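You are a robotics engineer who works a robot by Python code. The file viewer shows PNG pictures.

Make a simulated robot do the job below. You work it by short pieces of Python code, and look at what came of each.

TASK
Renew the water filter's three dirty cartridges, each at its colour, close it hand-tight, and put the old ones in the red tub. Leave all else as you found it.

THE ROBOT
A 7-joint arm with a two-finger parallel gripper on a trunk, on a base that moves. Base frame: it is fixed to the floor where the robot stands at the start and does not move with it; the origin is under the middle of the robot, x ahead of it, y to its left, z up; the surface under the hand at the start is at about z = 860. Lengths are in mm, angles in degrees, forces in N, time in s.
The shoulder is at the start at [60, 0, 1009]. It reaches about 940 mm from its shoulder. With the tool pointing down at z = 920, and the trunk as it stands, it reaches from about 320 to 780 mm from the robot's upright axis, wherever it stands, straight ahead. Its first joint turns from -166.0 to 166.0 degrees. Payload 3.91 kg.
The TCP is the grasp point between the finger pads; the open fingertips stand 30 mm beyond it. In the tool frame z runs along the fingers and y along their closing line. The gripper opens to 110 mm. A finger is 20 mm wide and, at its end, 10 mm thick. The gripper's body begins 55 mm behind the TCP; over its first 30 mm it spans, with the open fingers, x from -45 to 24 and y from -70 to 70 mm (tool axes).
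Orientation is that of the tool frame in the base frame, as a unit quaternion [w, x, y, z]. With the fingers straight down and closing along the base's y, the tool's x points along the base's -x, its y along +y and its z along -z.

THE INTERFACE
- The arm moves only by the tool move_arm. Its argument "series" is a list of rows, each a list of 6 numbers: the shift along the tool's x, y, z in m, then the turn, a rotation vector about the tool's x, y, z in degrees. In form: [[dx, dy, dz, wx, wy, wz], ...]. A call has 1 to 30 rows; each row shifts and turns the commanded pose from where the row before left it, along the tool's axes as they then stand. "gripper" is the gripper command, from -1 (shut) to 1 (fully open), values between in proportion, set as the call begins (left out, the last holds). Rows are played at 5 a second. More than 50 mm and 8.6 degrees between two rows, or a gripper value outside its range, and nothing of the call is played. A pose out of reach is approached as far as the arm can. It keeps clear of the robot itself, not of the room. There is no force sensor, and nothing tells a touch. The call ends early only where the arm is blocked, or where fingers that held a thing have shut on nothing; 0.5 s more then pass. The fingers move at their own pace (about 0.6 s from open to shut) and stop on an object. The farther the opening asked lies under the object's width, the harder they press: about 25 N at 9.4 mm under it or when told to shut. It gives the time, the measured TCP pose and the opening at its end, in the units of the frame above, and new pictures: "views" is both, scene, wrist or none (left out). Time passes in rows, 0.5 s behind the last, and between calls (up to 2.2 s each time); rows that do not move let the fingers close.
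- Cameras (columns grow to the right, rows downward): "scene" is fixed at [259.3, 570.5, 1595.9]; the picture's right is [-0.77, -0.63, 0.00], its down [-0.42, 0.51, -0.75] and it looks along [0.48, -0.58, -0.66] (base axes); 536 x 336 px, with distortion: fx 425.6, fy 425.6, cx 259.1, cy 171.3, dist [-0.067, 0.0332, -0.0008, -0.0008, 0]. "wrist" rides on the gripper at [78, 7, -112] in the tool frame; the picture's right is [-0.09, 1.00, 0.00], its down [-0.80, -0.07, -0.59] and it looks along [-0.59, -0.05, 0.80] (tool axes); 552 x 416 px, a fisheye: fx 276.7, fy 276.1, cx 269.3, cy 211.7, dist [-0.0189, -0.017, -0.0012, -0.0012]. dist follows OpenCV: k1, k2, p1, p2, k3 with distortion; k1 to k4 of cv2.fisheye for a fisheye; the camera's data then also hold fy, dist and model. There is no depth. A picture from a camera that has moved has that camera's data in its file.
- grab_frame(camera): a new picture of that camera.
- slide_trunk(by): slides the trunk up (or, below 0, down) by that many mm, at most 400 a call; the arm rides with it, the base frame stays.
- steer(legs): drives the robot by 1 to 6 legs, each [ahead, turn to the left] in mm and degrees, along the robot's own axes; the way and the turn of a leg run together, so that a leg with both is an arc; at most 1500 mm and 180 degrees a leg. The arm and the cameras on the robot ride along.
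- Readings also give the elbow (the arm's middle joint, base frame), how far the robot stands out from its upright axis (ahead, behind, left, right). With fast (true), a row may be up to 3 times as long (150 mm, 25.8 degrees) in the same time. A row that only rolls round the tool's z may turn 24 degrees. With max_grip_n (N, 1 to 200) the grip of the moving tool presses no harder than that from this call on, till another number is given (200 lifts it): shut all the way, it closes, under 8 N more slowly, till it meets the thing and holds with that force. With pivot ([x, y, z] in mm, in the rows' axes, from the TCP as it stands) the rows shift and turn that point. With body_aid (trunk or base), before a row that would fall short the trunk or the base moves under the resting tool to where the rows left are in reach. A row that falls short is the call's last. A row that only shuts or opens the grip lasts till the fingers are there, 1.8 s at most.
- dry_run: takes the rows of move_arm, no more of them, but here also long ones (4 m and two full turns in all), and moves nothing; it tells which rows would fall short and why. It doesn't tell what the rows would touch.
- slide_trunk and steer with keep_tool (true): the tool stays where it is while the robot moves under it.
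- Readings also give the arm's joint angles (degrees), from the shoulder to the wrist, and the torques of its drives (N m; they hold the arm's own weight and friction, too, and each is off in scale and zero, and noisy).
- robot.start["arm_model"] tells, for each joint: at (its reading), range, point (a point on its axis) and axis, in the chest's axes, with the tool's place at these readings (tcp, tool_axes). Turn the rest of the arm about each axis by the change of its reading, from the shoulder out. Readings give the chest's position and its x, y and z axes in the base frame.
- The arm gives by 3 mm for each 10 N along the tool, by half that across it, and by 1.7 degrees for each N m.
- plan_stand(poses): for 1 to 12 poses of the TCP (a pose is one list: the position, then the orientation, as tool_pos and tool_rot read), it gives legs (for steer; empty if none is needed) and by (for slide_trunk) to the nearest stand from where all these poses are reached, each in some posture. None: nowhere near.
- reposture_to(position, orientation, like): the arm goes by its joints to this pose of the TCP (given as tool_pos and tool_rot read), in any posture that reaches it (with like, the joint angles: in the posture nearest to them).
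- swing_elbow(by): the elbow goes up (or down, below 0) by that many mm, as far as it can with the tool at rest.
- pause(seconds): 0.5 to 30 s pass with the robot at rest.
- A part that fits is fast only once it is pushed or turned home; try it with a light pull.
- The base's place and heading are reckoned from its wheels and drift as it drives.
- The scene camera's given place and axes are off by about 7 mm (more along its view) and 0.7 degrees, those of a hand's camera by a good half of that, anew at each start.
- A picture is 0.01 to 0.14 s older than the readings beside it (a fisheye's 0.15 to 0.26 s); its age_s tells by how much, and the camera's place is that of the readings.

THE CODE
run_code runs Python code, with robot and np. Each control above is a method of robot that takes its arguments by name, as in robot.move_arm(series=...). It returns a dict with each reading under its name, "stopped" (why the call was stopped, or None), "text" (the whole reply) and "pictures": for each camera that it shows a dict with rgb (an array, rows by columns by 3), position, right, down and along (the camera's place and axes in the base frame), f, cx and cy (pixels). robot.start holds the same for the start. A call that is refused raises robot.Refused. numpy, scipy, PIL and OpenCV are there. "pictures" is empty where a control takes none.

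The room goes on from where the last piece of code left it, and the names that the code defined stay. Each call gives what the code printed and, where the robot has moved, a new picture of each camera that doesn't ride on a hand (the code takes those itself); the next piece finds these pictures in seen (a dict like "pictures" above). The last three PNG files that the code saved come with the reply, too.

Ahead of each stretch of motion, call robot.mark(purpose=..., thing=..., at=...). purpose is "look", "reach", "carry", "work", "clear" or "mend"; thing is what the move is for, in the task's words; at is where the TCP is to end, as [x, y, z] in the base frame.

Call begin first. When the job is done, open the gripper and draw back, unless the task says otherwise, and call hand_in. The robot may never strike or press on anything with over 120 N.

Request:
begin()

```text
The code runs in /workdir/runs/start0.
time_s: 0.0
tool_pos: [409.1, -46.2, 1094.1]
tool_rot: [0.0, 0.0, 1.0, 0.0]
gripper_width: 109.8
joint angles: [5.5, -3.8, -1.9, 115.0, -0.1, 68.8, -7.4]
joint torques: [-0.53, -8.31, -0.39, -8.05, 0.02, 0.01, 0.04]
elbow: [72.9, 0.3, 1390.3]
trunk travel left (down, up): [-454.0, 156.0]
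robot x, y, heading: [2.5, -0.6, -0.1]
stands out: [454.0, 250.0, 258.0, 258.0]
chest position: [-0.7, 0.6, 1008.8]
chest axes: [[1.0, 0.0, 0.0], [0.0, 1.0, -0.0001], [0.0, 0.0001, 1.0]]
at 0 s; pictures: scene
```

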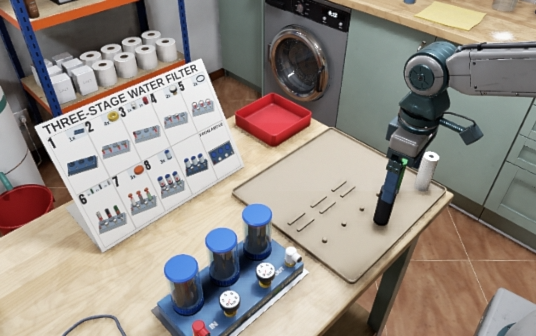

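```python
from PIL import Image
import cv2, json
print({k:v for k,v in robot.start.items() if k not in('pictures',)})
s=robot.grab_frame(camera='scene'); w=robot.grab_frame(camera='wrist')
print(s.keys())
S=s['pictures']['scene'];W=w['pictures']['wrist']
print({k:v for k,v in S.items() if k!='rgb'});print({k:v for k,v in W.items() if k!='rgb'})
Image.fromarray(S['rgb']).resize((1608,1008),Image.LANCZOS).save('s0.png')
Image.fromarray(W['rgb']).resize((1104,832),Image.LANCZOS).save('w0.png')
Image.fromarray(S['rgb']).crop((25,50,255,260)).resize((1380,1260),Image.LANCZOS).save('s0b.png')
```

```text
{'stopped': None, 'text': 'time_s: 0.0\ntool_pos: [409.1, -46.2, 1094.1]\ntool_rot: [0.0, 0.0, 1.0, 0.0]\ngripper_width: 109.8\njoint angles: [5.5, -3.8, -1.9, 115.0, -0.1, 68.8, -7.4]\njoint torques: [-0.53, -8.31, -0.39, -8.05, 0.02, 0.01, 0.04]\nelbow: [72.9, 0.3, 1390.3]\ntrunk travel left (down, up): [-454.0, 156.0]\nrobot x, y, heading: [2.5, -0.6, -0.1]\nstands out: [454.0, 250.0, 258.0, 258.0]\nchest position: [-0.7, 0.6, 1008.8]\nchest axes: [[1.0, 0.0, 0.0], [0.0, 1.0, -0.0001], [0.0, 0.0001, 1.0]]', 'time_s': 0.0, 'tool_pos': [409.1, -46.2, 1094.1], 'tool_rot': [0.0, 0.0, 1.0, 0.0], 'gripper_width': 109.8, 'joint angles': [5.5, -3.8, -1.9, 115.0, -0.1, 68.8, -7.4], 'joint torques': [-0.53, -8.31, -0.39, -8.05, 0.02, 0.01, 0.04], 'elbow': [72.9, 0.3, 1390.3], 'trunk travel left (down, up)': [-454.0, 156.0], 'robot x, y, heading': [2.5, -0.6, -0.1], 'stands out': [454.0, 250.0, 258.0, 258.0], 'chest position': [-0.7, 0.6, 1008.8], 'chest axes': [[1.0, 0.0, 0.0], [0.0, 1.0, -0.0001], [0.0, 0.0001, 1.0]], 'arm_model': {'at': [5.51, -3.84, -1.93, 115.04, -0.14, 68.8, -7.38], 'range': [[-164.0, 164.0], [-84.0, 118.0], [-147.0, 147.0], [2.0, 147.0], [-164.0, 164.0], [-115.0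, 115.0], [-172.0, 172.0]], 'point': [[60.0, -0.1, -159.9], [60.0, -0.1, 0.1], [52.4, 0.7, 113.8], [72.0, -2.5, 381.7], [189.1, -17.8, 376.5], [409.2, -46.3, 290.4], [409.2, -46.3, 220.4]], 'axis': [[0.0, 0.0001, -1.0], [0.096, 0.9954, 0.0001], [-0.0667, 0.0064, 0.9978], [0.1294, 0.9916, 0.0023], [0.9246, -0.1198, -0.3617], [0.1285, 0.9917, 0.0], [-0.0001, 0.0, -1.0]], 'slides': [False, False, False, False, False, False, False], 'tcp': [409.2, -46.3, 85.4], 'tool_axes': [[-1.0, 0.0, 0.0001], [0.0, 1.0, 0.0], [-0.0001, 0.0, -1.0]]}}
dict_keys(['stopped', 'text', 'taken', 'pictures'])
{'position': array([ 259.3,  570.5, 1595.9]), 'right': array([-0.7739, -0.6333,  0.    ]), 'down': array([-0.418 ,  0.5108, -0.7512]), 'along': array([ 0.4757, -0.5814, -0.6601]), 'f': 425.6, 'cx': 259.1, 'cy': 171.3, 'fy': 425.6, 'dist': array([-0.067 ,  0.0332, -0.0008, -0.0008,  0.    ]), 'model': 'radial', 'age_s': 0.022}
{'position': array([ 332.4,  -40.8, 1205.2]), 'right': array([ 0.0885,  0.9961, -0.0016]), 'down': array([ 0.801 , -0.0702,  0.5946]), 'along': array([ 0.5922, -0.0539, -0.8041]), 'f': 276.7, 'cx': 269.3, 'cy': 211.7, 'fy': 276.1, 'dist': array([-0.0189, -0.017 , -0.0012, -0.0012]), 'model': 'fisheye', 'age_s': 0.208}
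at 0 s; pictures: s0.png, w0.png, s0b.png
```

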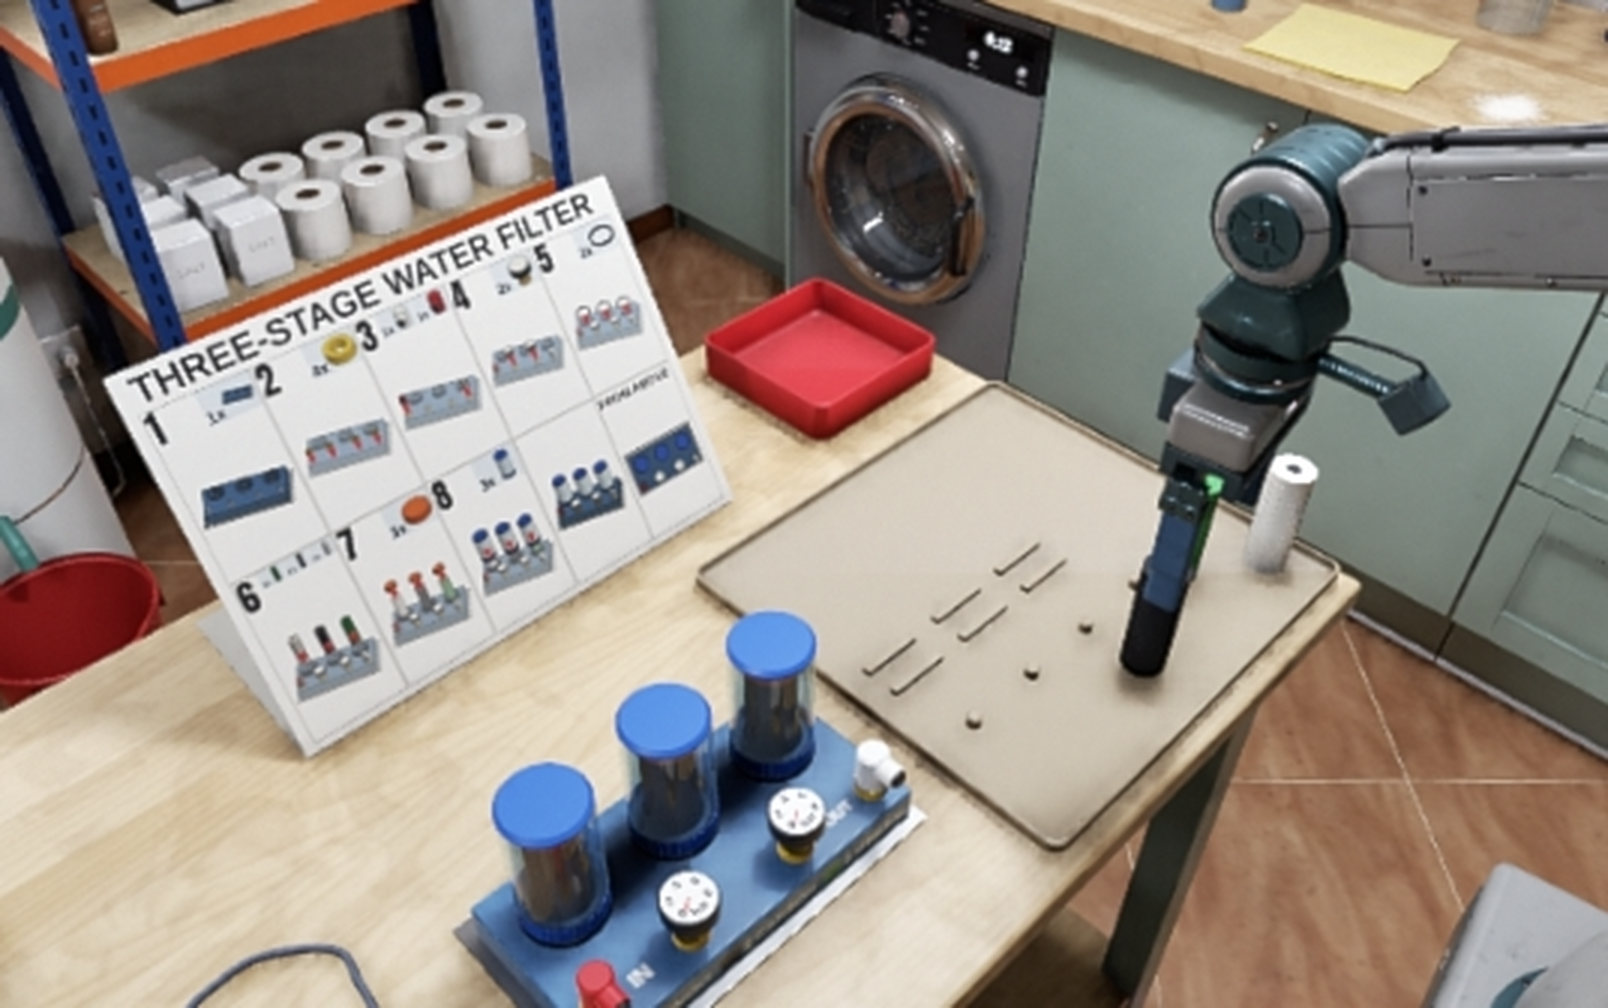

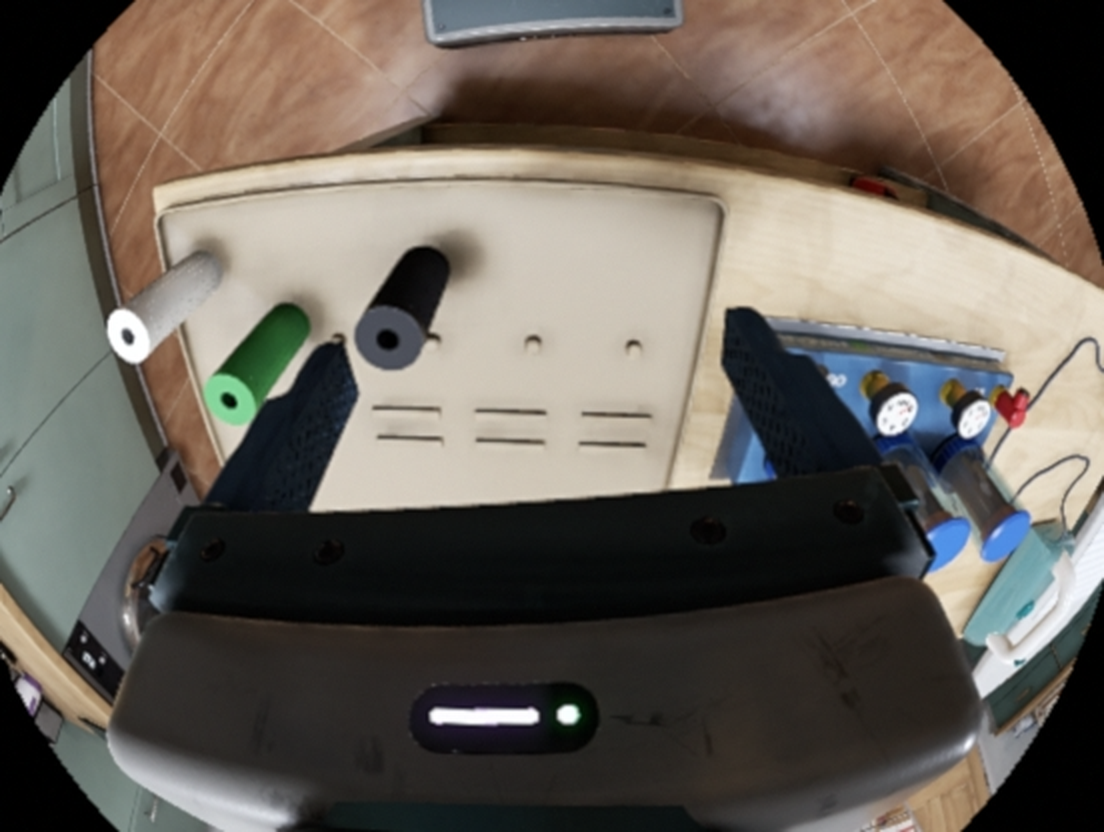

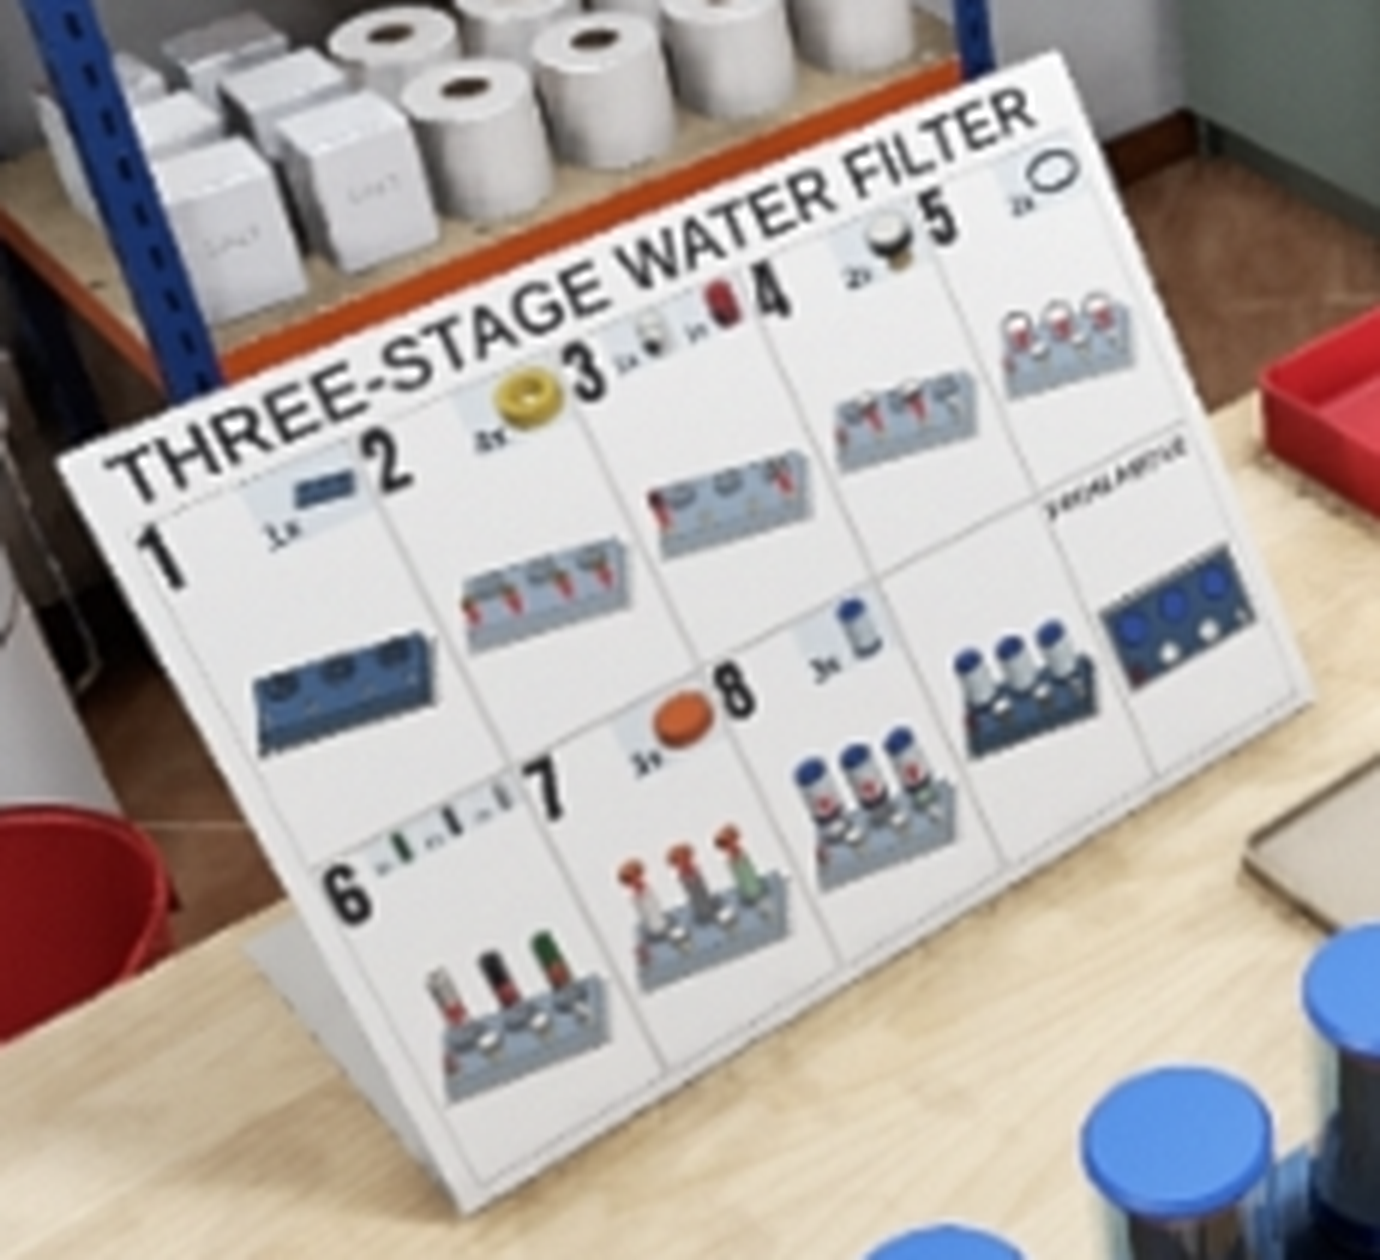

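```python
from scipy.spatial.transform import Rotation as Rot
def Kd(P): return np.array([[P['f'],0,P['cx']],[0,P['fy'],P['cy']],[0,0,1.]]),np.array(P['dist'],float)
def RC(P): return np.array([P['right'],P['down'],P['along']],float).T
def ray(P,u,v):
    K,d=Kd(P); p=np.array([[[u,v]]],float)
    if P['model']=='fisheye':
        x=(u-P['cx'])/P['f'];y=(v-P['cy'])/P['fy'];td=np.hypot(x,y);t=td
        for i in range(30):
            f=t*(1+d[0]*t**2+d[1]*t**4+d[2]*t**6+d[3]*t**8)-td
            t-=f/(1+3*d[0]*t**2+5*d[1]*t**4+7*d[2]*t**6+9*d[3]*t**8)
        r=np.array([x/max(td,1e-9)*np.sin(t),y/max(td,1e-9)*np.sin(t),np.cos(t)])
    else:
        n=cv2.undistortPoints(p,K,d)[0,0]; r=np.array([n[0],n[1],1.])
    r=RC(P)@r; return np.array(P['position'],float),r/np.linalg.norm(r)
def onz(P,u,v,z):
    o,r=ray(P,u,v); return o+r*(z-o[2])/r[2]
def proj(P,X):
    X=np.atleast_2d(np.array(X,float)); K,d=Kd(P)
    c=(X-np.array(P['position']))@RC(P)
    if P['model']=='fisheye':
        rr=np.hypot(c[:,0],c[:,1]);t=np.arctan2(rr,c[:,2]);td=t*(1+d[0]*t**2+d[1]*t**4+d[2]*t**6+d[3]*t**8)
        return np.c_[P['cx']+P['f']*td*c[:,0]/np.maximum(rr,1e-9),P['cy']+P['fy']*td*c[:,1]/np.maximum(rr,1e-9)]
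    return cv2.projectPoints(c,np.zeros(3),np.zeros(3),K,d)[0][:,0]
def tri(obs):
    A=np.zeros((3,3));b=np.zeros(3);rs=[]
    for P,u,v in obs:
        o,r=ray(P,u,v);M=np.eye(3)-np.outer(r,r);A+=M;b+=M@o;rs.append((o,M))
    X=np.linalg.solve(A,b);return X,[round(float(np.linalg.norm(M@(X-o))),1) for o,M in rs]
def crop(P,box,sc,name,pts=None,grid=True):
    im=P['rgb'] if isinstance(P,dict) else P
    x0,y0,x1,y1=box
    a=cv2.resize(np.ascontiguousarray(im[y0:y1,x0:x1]),None,fx=sc,fy=sc,interpolation=cv2.INTER_CUBIC)
    if grid:
        st=10 if sc>=6 else 20 if sc>=3 else 50
        for x in range((x0//st+1)*st,x1,st):
            X=int((x-x0+.5)*sc);cv2.line(a,(X,0),(X,8),(255,255,0),1);cv2.putText(a,str(x),(X-12,20),0,.4,(255,0,255),1)
        for y in range((y0//st+1)*st,y1,st):
            Y=int((y-y0+.5)*sc);cv2.line(a,(0,Y),(8,Y),(255,255,0),1);cv2.putText(a,str(y),(10,Y+4),0,.4,(255,0,255),1)
    if pts is not None:
        for u,v in pts: cv2.circle(a,(int(round((u-x0+.5)*sc)),int(round((v-y0+.5)*sc))),1,(0,255,0),-1)
    Image.fromarray(a).save(name)
np.set_printoptions(precision=1,suppress=True)
S0=S;W0=W
crop(S,(140,190,320,336),7,'a.png')
crop(W,(350,140,552,300),6,'b.png')
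crop(W,(40,90,340,250),4,'c.png')
```

```text
at 0 s; pictures: a.png, b.png, c.png
```

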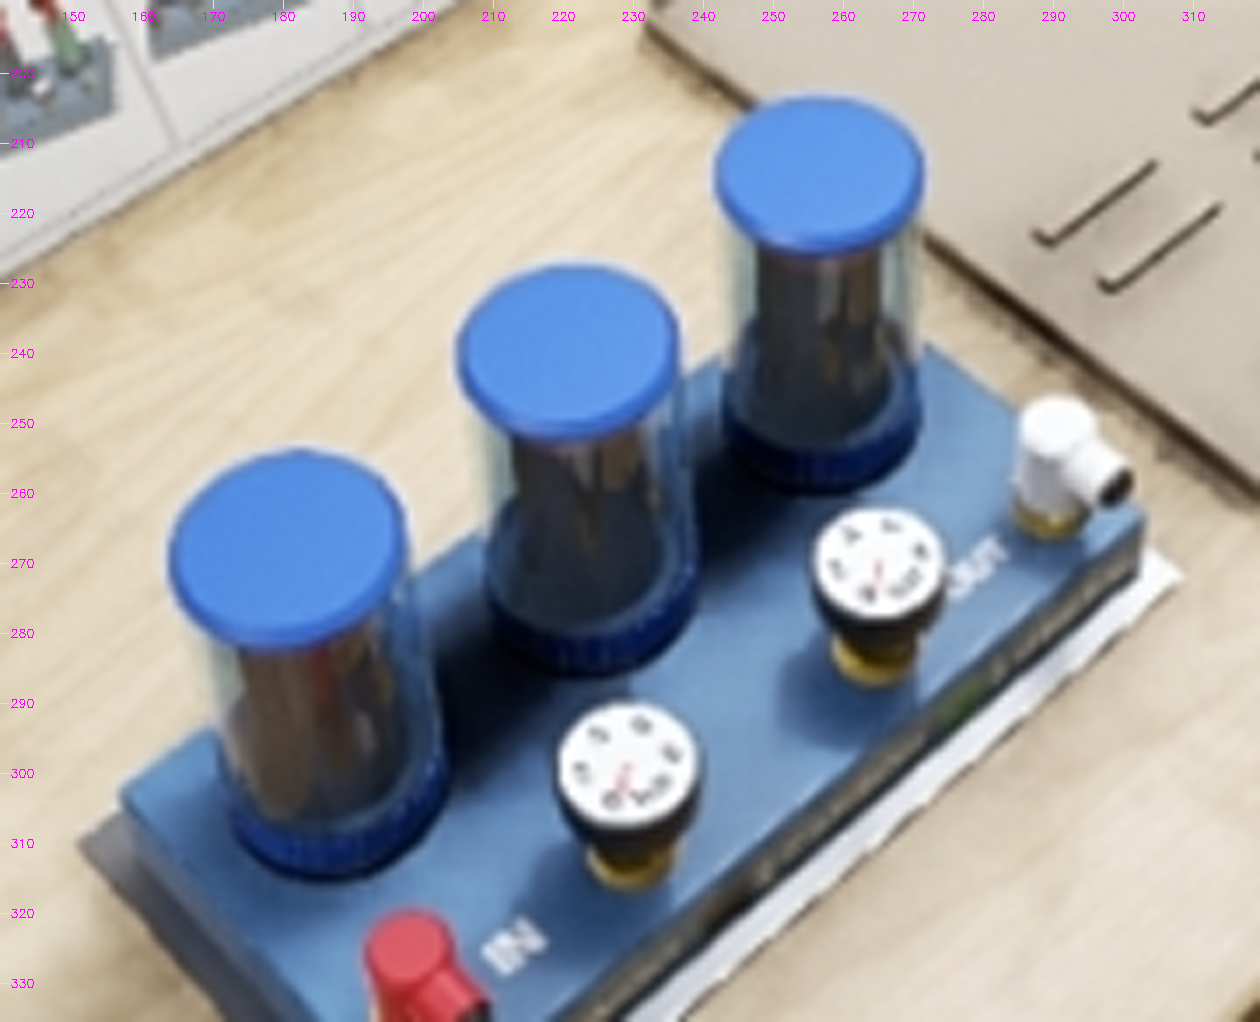

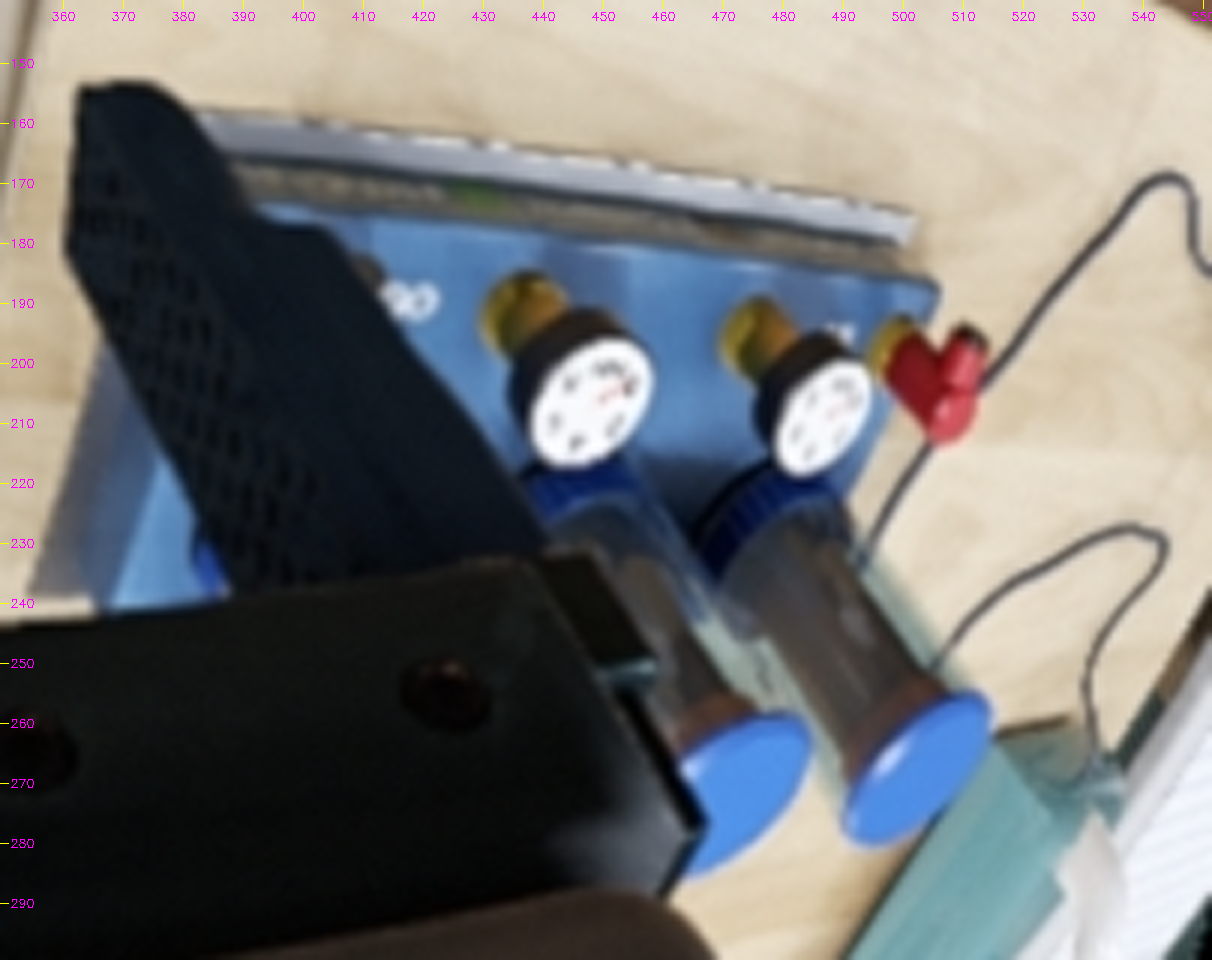

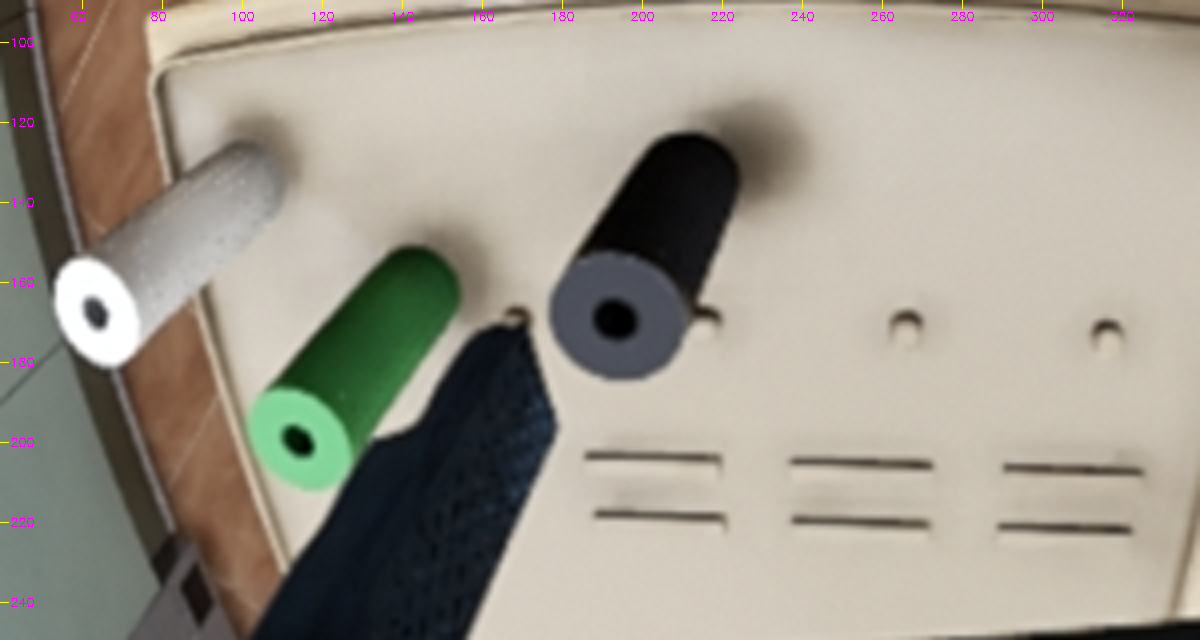

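```python
crop(S,(330,120,460,250),8,'a.png')
crop(S,(220,80,330,160),10,'b.png')
for n,a,b in [('H1top',(180.7,267.5),(502.5,267.5)),('g1',(229,298.7),(486.5,209)),('g2',(265,269.8),(447.8,206.3)),('red',(197.7,324.5),(508,209.3)),
 ('white',(431.2,155.8),(63.5,167.5)),('peg4',(324.3,238.5),(316.3,175)),('peg3',(343.7,223),(266,172.5)),('rib',(289,224),(322,222))]:
    print(n,*tri([(S,*a),(W,*b)]))
for z in (1010,1020,1030):
    print(z,[onz(S,*p,z) for p in [(180.7,267.5),(220.7,239),(256.4,213.8)]])
for z in (965,975,985):
    print(z,[onz(W,*p,z) for p in [(63.5,167.5),(113.8,199.5),(193.5,169)]])
print('tray',[onz(S,*p,865) for p in [(232,193),(331,127),(446,189),(353,282)]])
print('tub',[onz(S,*p,895) for p in [(235,112),(272,93),(311,112),(274,135)]])
print('board',[onz(S,*p,860) for p in [(102.5,252),(244,166.5)]])
```

```text
H1top [ 633.5  321.8 1000.7] [1.0, 1.0]
g1 [559.8 285.5 933.4] [1.9, 1.9]
g2 [549.4 196.4 931.7] [2.4, 2.4]
red [568.4 354.7 930.2] [2.0, 2.0]
white [ 447.9 -369.1  901.7] [3.1, 3.1]
peg4 [529.9   8.5 861.2] [3.1, 3.1]
peg3 [522.6 -63.3 855.9] [2.6, 2.6]
rib [620.   19.4 856.3] [1.8, 1.8]
1010 [array([ 628.8,  325.1, 1010. ]), array([ 619.2,  237.9, 1010. ]), array([ 609.,  151., 1010.])]
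1020 [array([ 622.5,  329.3, 1020. ]), array([ 613. ,  243.6, 1020. ]), array([ 603.1,  158.2, 1020. ])]
1030 [array([ 616.2,  333.5, 1030. ]), array([ 606.9,  249.3, 1030. ]), array([ 597.1,  165.4, 1030. ])]
965 [array([ 421.4, -298.5,  965. ]), array([ 475.4, -238.2,  965. ]), array([ 449.6, -127.8,  965. ])]
975 [array([ 417.6, -287.8,  975. ]), array([ 469.4, -230. ,  975. ]), array([ 444.7, -124.2,  975. ])]
985 [array([ 413.9, -277.1,  985. ]), array([ 463.5, -221.8,  985. ]), array([ 439.8, -120.5,  985. ])]
tray [array([786.4,  31.5, 865. ]), array([ 747. , -361.8,  865. ]), array([ 379.3, -318.6,  865. ]), array([424.5,  68.8, 865. ])]
tub [array([ 988.7, -207.9,  895. ]), array([ 970.4, -363.1,  895. ]), array([ 814.1, -351.2,  895. ]), array([ 828.8, -190.6,  895. ])]
board [array([884.5, 343.5, 860. ]), array([832.9, -67.2, 860. ])]
at 0 s; pictures: a.png, b.png
```

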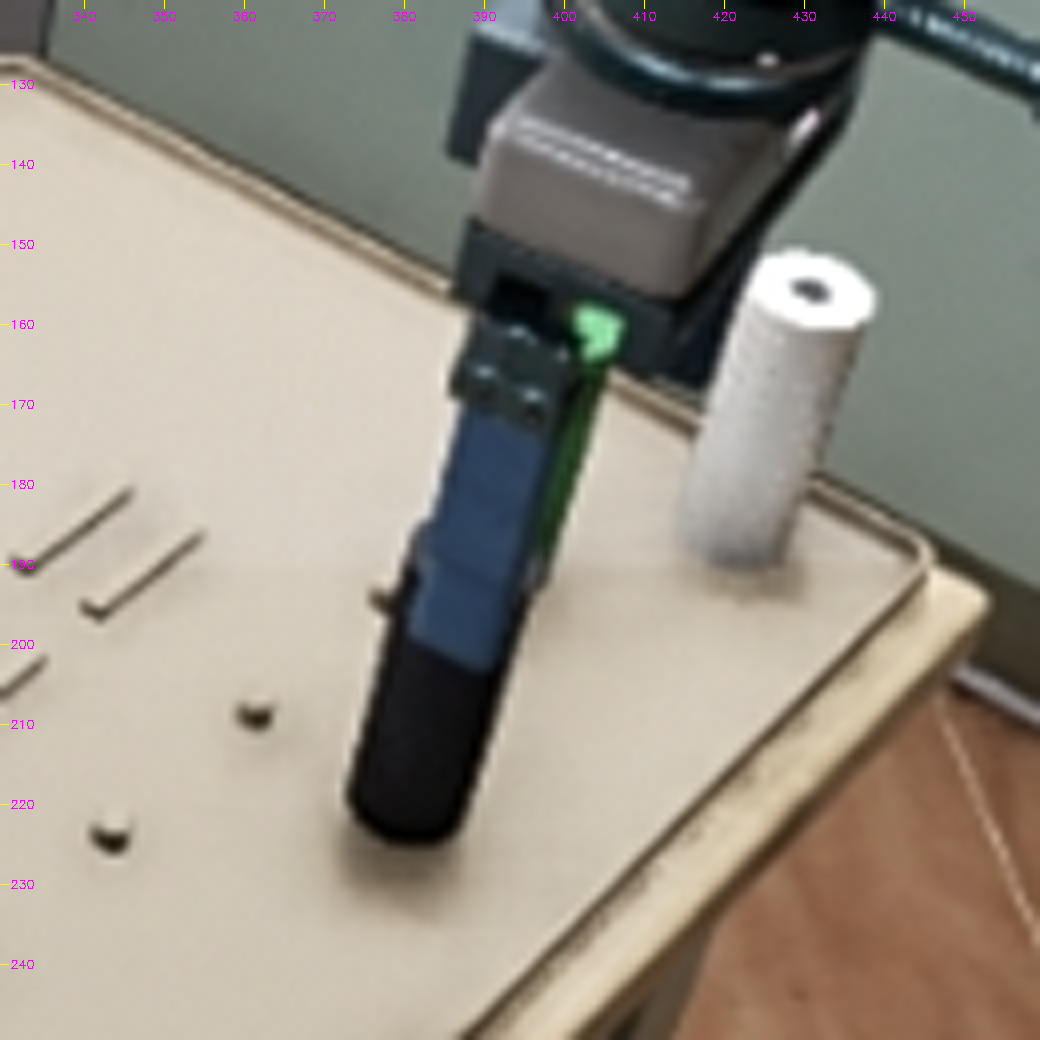

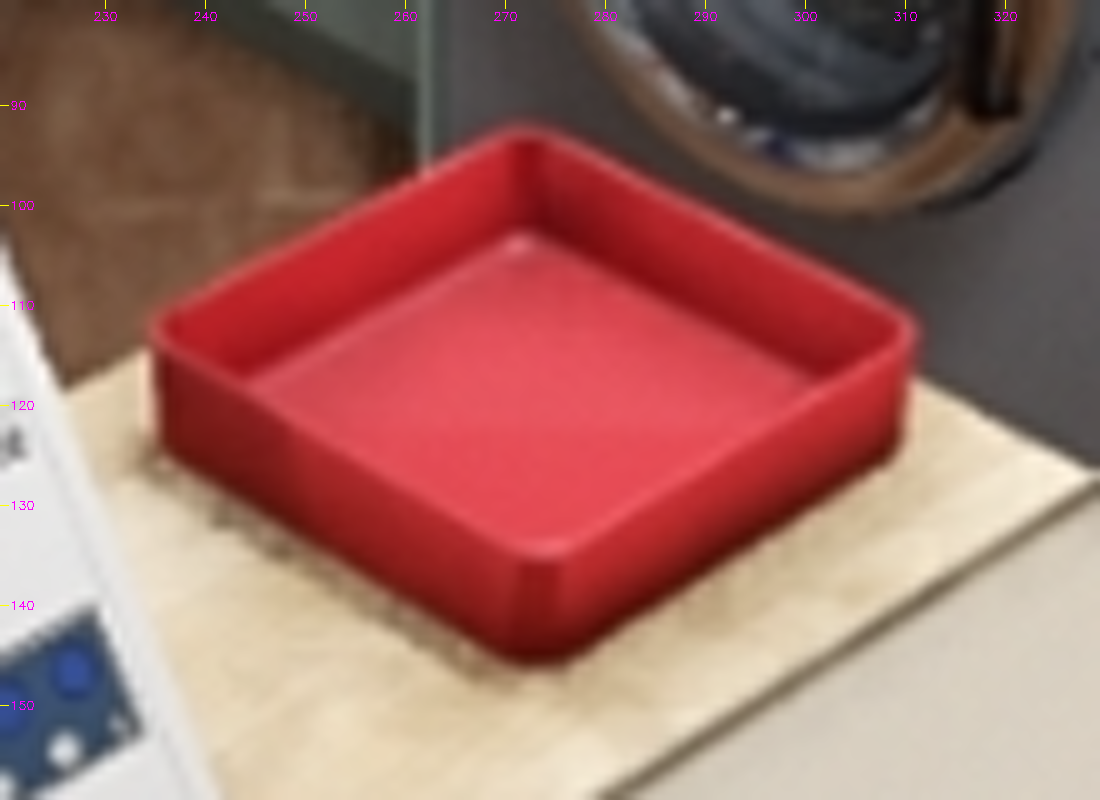

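```python
from scipy.spatial.transform import Slerp
R0=Rot.from_quat([0,1,0,0])
def q2R(q): return Rot.from_quat([q[1],q[2],q[3],q[0]])
def R2q(R): q=R.as_quat(); return [q[3],q[0],q[1],q[2]]
def ori(yaw,lean=0): return Rot.from_euler('z',yaw,degrees=True)*Rot.from_euler('y',-lean,degrees=True)*R0
# commanded state: x,y,z,yaw,lean
cmd=np.array([409.1,-46.2,1094.1,0.,0.])
def rows_from(states,start=None):
    a=cmd if start is None else start; rows=[]
    for b in states:
        Ra=ori(a[3],a[4]);Rb=ori(b[3],b[4])
        r=list(Ra.inv().apply(b[:3]-a[:3])/1000)+list((Ra.inv()*Rb).as_rotvec(degrees=True))
        rows.append([0. if abs(v)<1e-9 else float(v) for v in r]);a=b
    return rows
def plan(wps,v=45,w=8.2,blend=30,start=None,ease=True):
    P=[np.array(cmd if start is None else start,float)]+[np.array(p,float) for p in wps]
    D=[P[0]]
    for i in range(1,len(P)-1):
        a,b,c=P[i-1:i+2];la=np.linalg.norm((b-a)[:3]);lc=np.linalg.norm((c-b)[:3])
        bl=blend[i-1] if hasattr(blend,'__len__') else blend
        p=b+(a-b)*min(.5,bl/max(la,1e-6));q=b+(c-b)*min(.5,bl/max(lc,1e-6))
        for t in np.linspace(0,1,21): D.append((1-t)**2*p+2*t*(1-t)*b+t*t*q)
    D.append(P[-1]);D=np.array(D);d=np.diff(D,axis=0)
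    c=np.maximum(np.linalg.norm(d[:,:3],axis=1)/v,np.hypot(d[:,3],d[:,4])/w)+1e-9
    s=np.r_[0,np.cumsum(c)];L=s[-1];n=1
    while True:
        k=np.arange(n);pr=np.minimum(1,np.minimum((k+1)*.35,(n-k)*.3)) if ease else np.ones(n)
        if pr.sum()>=L-1e-6:break
        n+=1
    u=np.cumsum(pr)/pr.sum()*L
    return np.array([np.interp(u,s,D[:,j]) for j in range(5)]).T
log=[];pics=[]
def gv(mm): return float(np.clip(mm/55.-1,-1,1))
def report(r):
    Rm=q2R(r['tool_rot']);e=(Rm*ori(cmd[3],cmd[4]).inv()).as_rotvec(degrees=True)
    print('t',r['time_s'],'cmd',cmd,'dp',np.array(r['tool_pos'])-cmd[:3],'dr',[round(float(x),2) for x in e],'w',r['gripper_width'],'j7',r['joint angles'][6],'tq',r['joint torques'],'STOP '+str(r['stopped']) if r['stopped'] else '')
def play(states,grip=None,view=True,quiet=False,**kw):
    global cmd,last
    states=np.array(states,float)
    for i in range(0,len(states),30):
        ch=states[i:i+30];k=dict(kw)
        if grip is not None and i==0:k['gripper']=gv(grip)
        r=robot.move_arm(series=rows_from(ch),**k);cmd=ch[-1].copy();last=r;log.append((cmd.copy(),r))
        if r['stopped']: print(r['text']);break
    if not quiet:report(r)
    if view: snap()
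    return r
def snap():
    P=robot.grab_frame(camera='wrist')['pictures']['wrist'];P['tp']=np.array(last['tool_pos']);P['tR']=q2R(last['tool_rot']);P['cmd']=cmd.copy();P['w']=last['gripper_width'];pics.append(P);return P
def go(*wps,grip=None,view=True,v=45,w=8.2,blend=30,ease=True,**kw): return play(plan(wps,v,w,blend,ease=ease),grip,view,**kw)
def full(P,name): crop(P,(0,0,P['rgb'].shape[1],P['rgb'].shape[0]),2,name)
last=robot.start
W0['tp']=np.array(last['tool_pos']);W0['tR']=q2R(last['tool_rot']);W0['cmd']=cmd.copy();W0['w']=109.8;pics.append(W0)
print(W0['tR'].inv().apply(W0['position']-W0['tp']))
print(robot.dry_run(series=rows_from(np.array([[515,50,1090,-72,0],[615,145,1075,-145,0],[615,145,992,-145,0],[615,145,992,0,0],[615,145,992,175,0],[615,145,1120,175,0]],float)))['text'])
print(robot.dry_run(series=rows_from(np.array([[634,322,1120,0,0],[634,322,975,0,40],[634,322,1100,0,40],[850,-315,1050,-22,40],[850,-315,945,-22,40]],float)))['text'])
```

```text
[  76.7    5.4 -111.1]
every row is in reach
would fall short: row 4 (row 4: the arm is stretched; short by 17.0 mm and 1.0 degrees; another posture of the arm reaches the last pose; with body_aid the robot looks for a place from which the rows are in reach)
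at 0 s; pictures: scene
```

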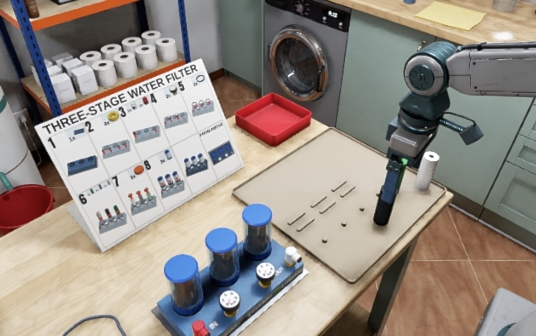

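```python
robot.mark(purpose='reach',thing='filter housing of the green stage',at=[615,145,992])
st=plan([[615,145,1065,-145,0]])
print(len(st))
play(st[:9],grip=74)
play(st[9:])
full(pics[-2],'a.png');full(pics[-1],'b.png')
```

```text
20
t 2.3 cmd [ 502.    40.  1081.   -65.4    0. ] dp [ 2.2 -0.5 -1.2] dr [0.03, 0.25, -0.02] w 74.0 j7 71.0 tq [-0.27, -13.44, -0.54, -8.29, 0.12, -0.04, 0.06] 
t 4.9 cmd [ 615.  145. 1065. -145.    0.] dp [-0.3 -0.5  0.1] dr [0.22, 0.07, -0.09] w 74.0 j7 156.7 tq [-0.97, -19.87, -1.14, -8.15, 0.03, -0.12, 0.08]
at 5 s; pictures: scene, a.png, b.png
```

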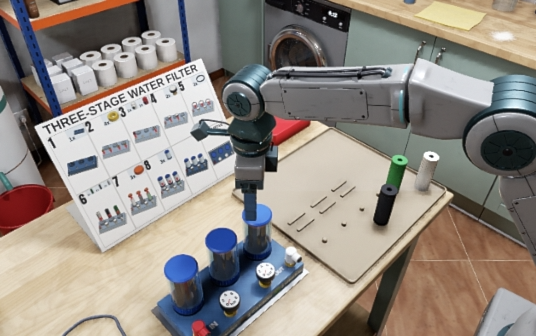

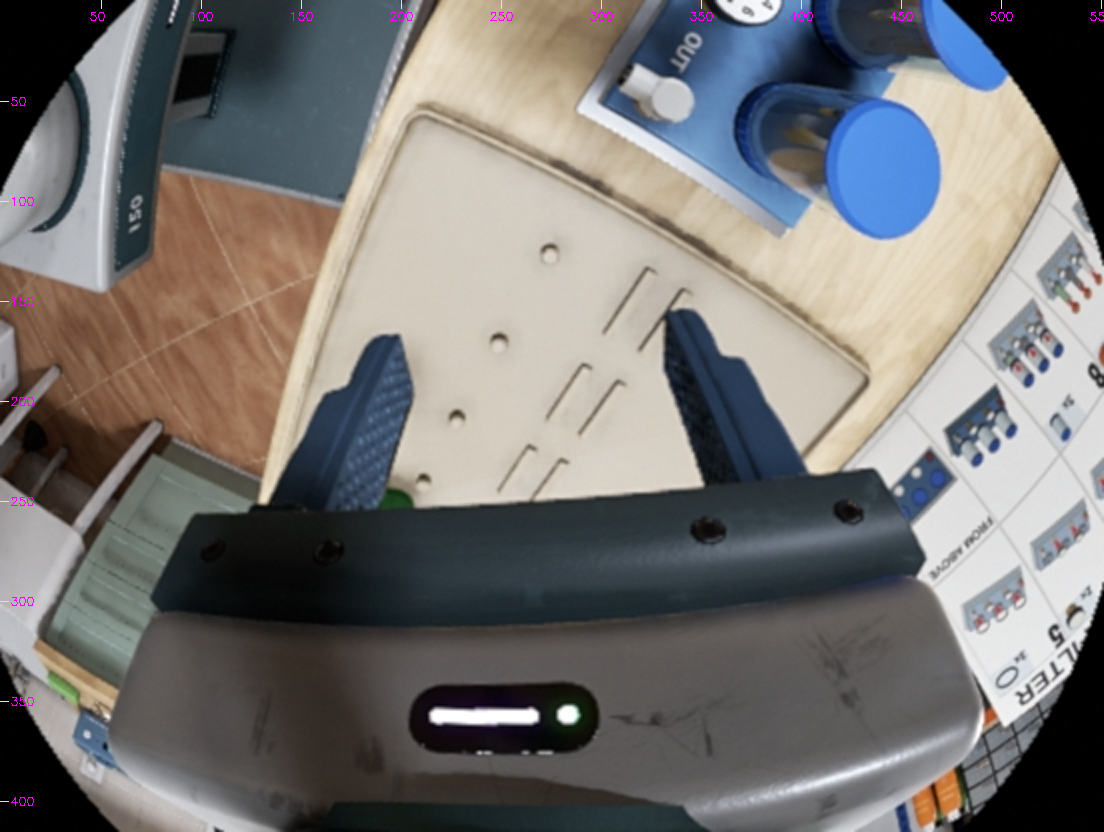

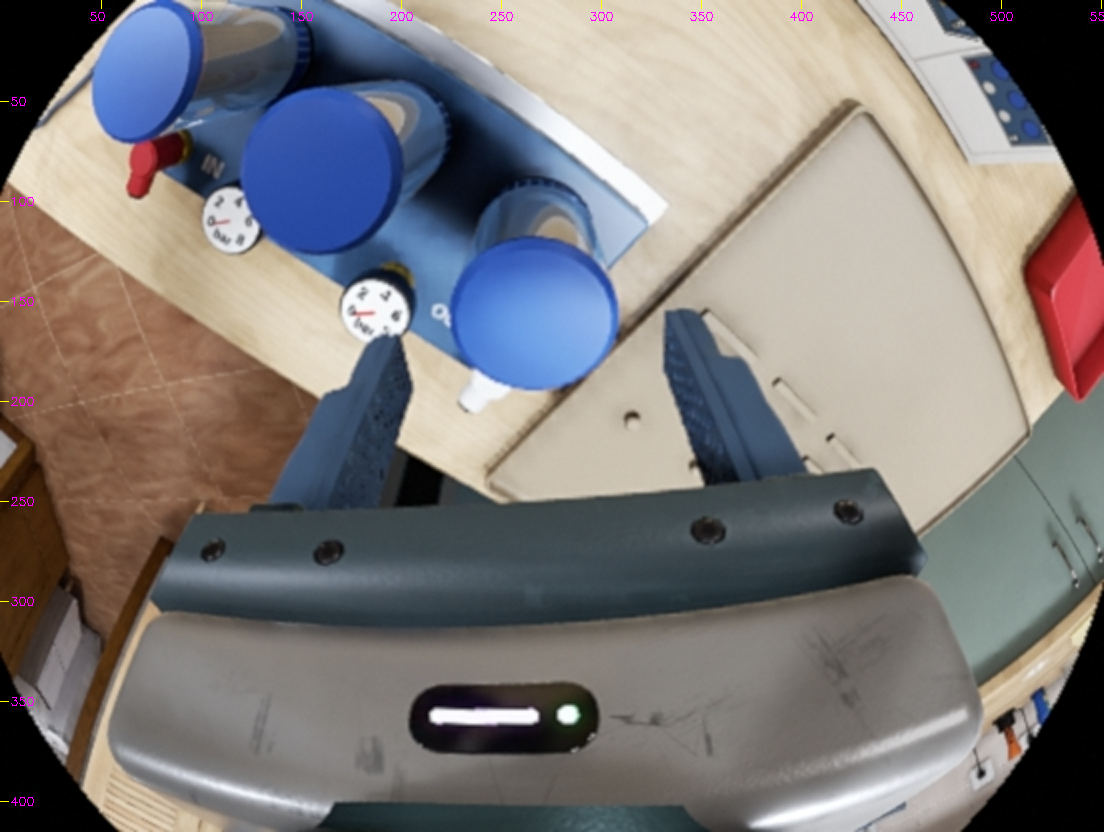

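```python
S1=seen['scene']
for P in pics: print(P['tR'].inv().apply(P['position']-P['tp']), ori(*P['cmd'][3:]).inv().apply(P['position']-P['cmd'][:3]), np.round((P['tR'].inv()*Rot.from_matrix(RC(P))).as_rotvec(degrees=True),2).tolist())
print(last['text'])
crop(pics[1],(200,0,520,260),4,'a.png')
crop(pics[2],(30,0,350,260),4,'b.png')
crop(S1,(280,140,450,260),7,'c.png')
```

```text
[  76.7    5.4 -111.1] [  76.7    5.4 -111.1] [-27.53, -30.23, 91.49]
[  78.9    5.9 -112.3] [  77.2    8.1 -111.3] [-27.6, -30.13, 91.58]
[  78.6    6.9 -111.3] [  77.9    7.7 -111.5] [-27.52, -30.16, 91.5]
time_s: 4.9
tool_pos: [614.7, 144.5, 1065.1]
tool_rot: [-0.002, 0.954, 0.3, 0.0]
gripper_width: 74.0
joint angles: [-19.6, 30.5, -8.0, 73.5, 4.5, 76.2, 156.7]
joint torques: [-0.97, -19.87, -1.14, -8.15, 0.03, -0.12, 0.08]
elbow: [273.1, 70.6, 1316.8]
joints allow a turn about the tool's z of: [20.0, -360.0]
trunk travel left (down, up): [-454.0, 156.0]
robot x, y, heading: [2.5, -0.6, -0.1]
stands out: [709.0, 250.0, 258.0, 258.0]
chest position: [-0.6, 0.6, 1008.8]
chest axes: [[1.0, 0.0, -0.0001], [0.0, 1.0, -0.0002], [0.0001, 0.0002, 1.0]]
at 5 s; pictures: a.png, b.png, c.png
```

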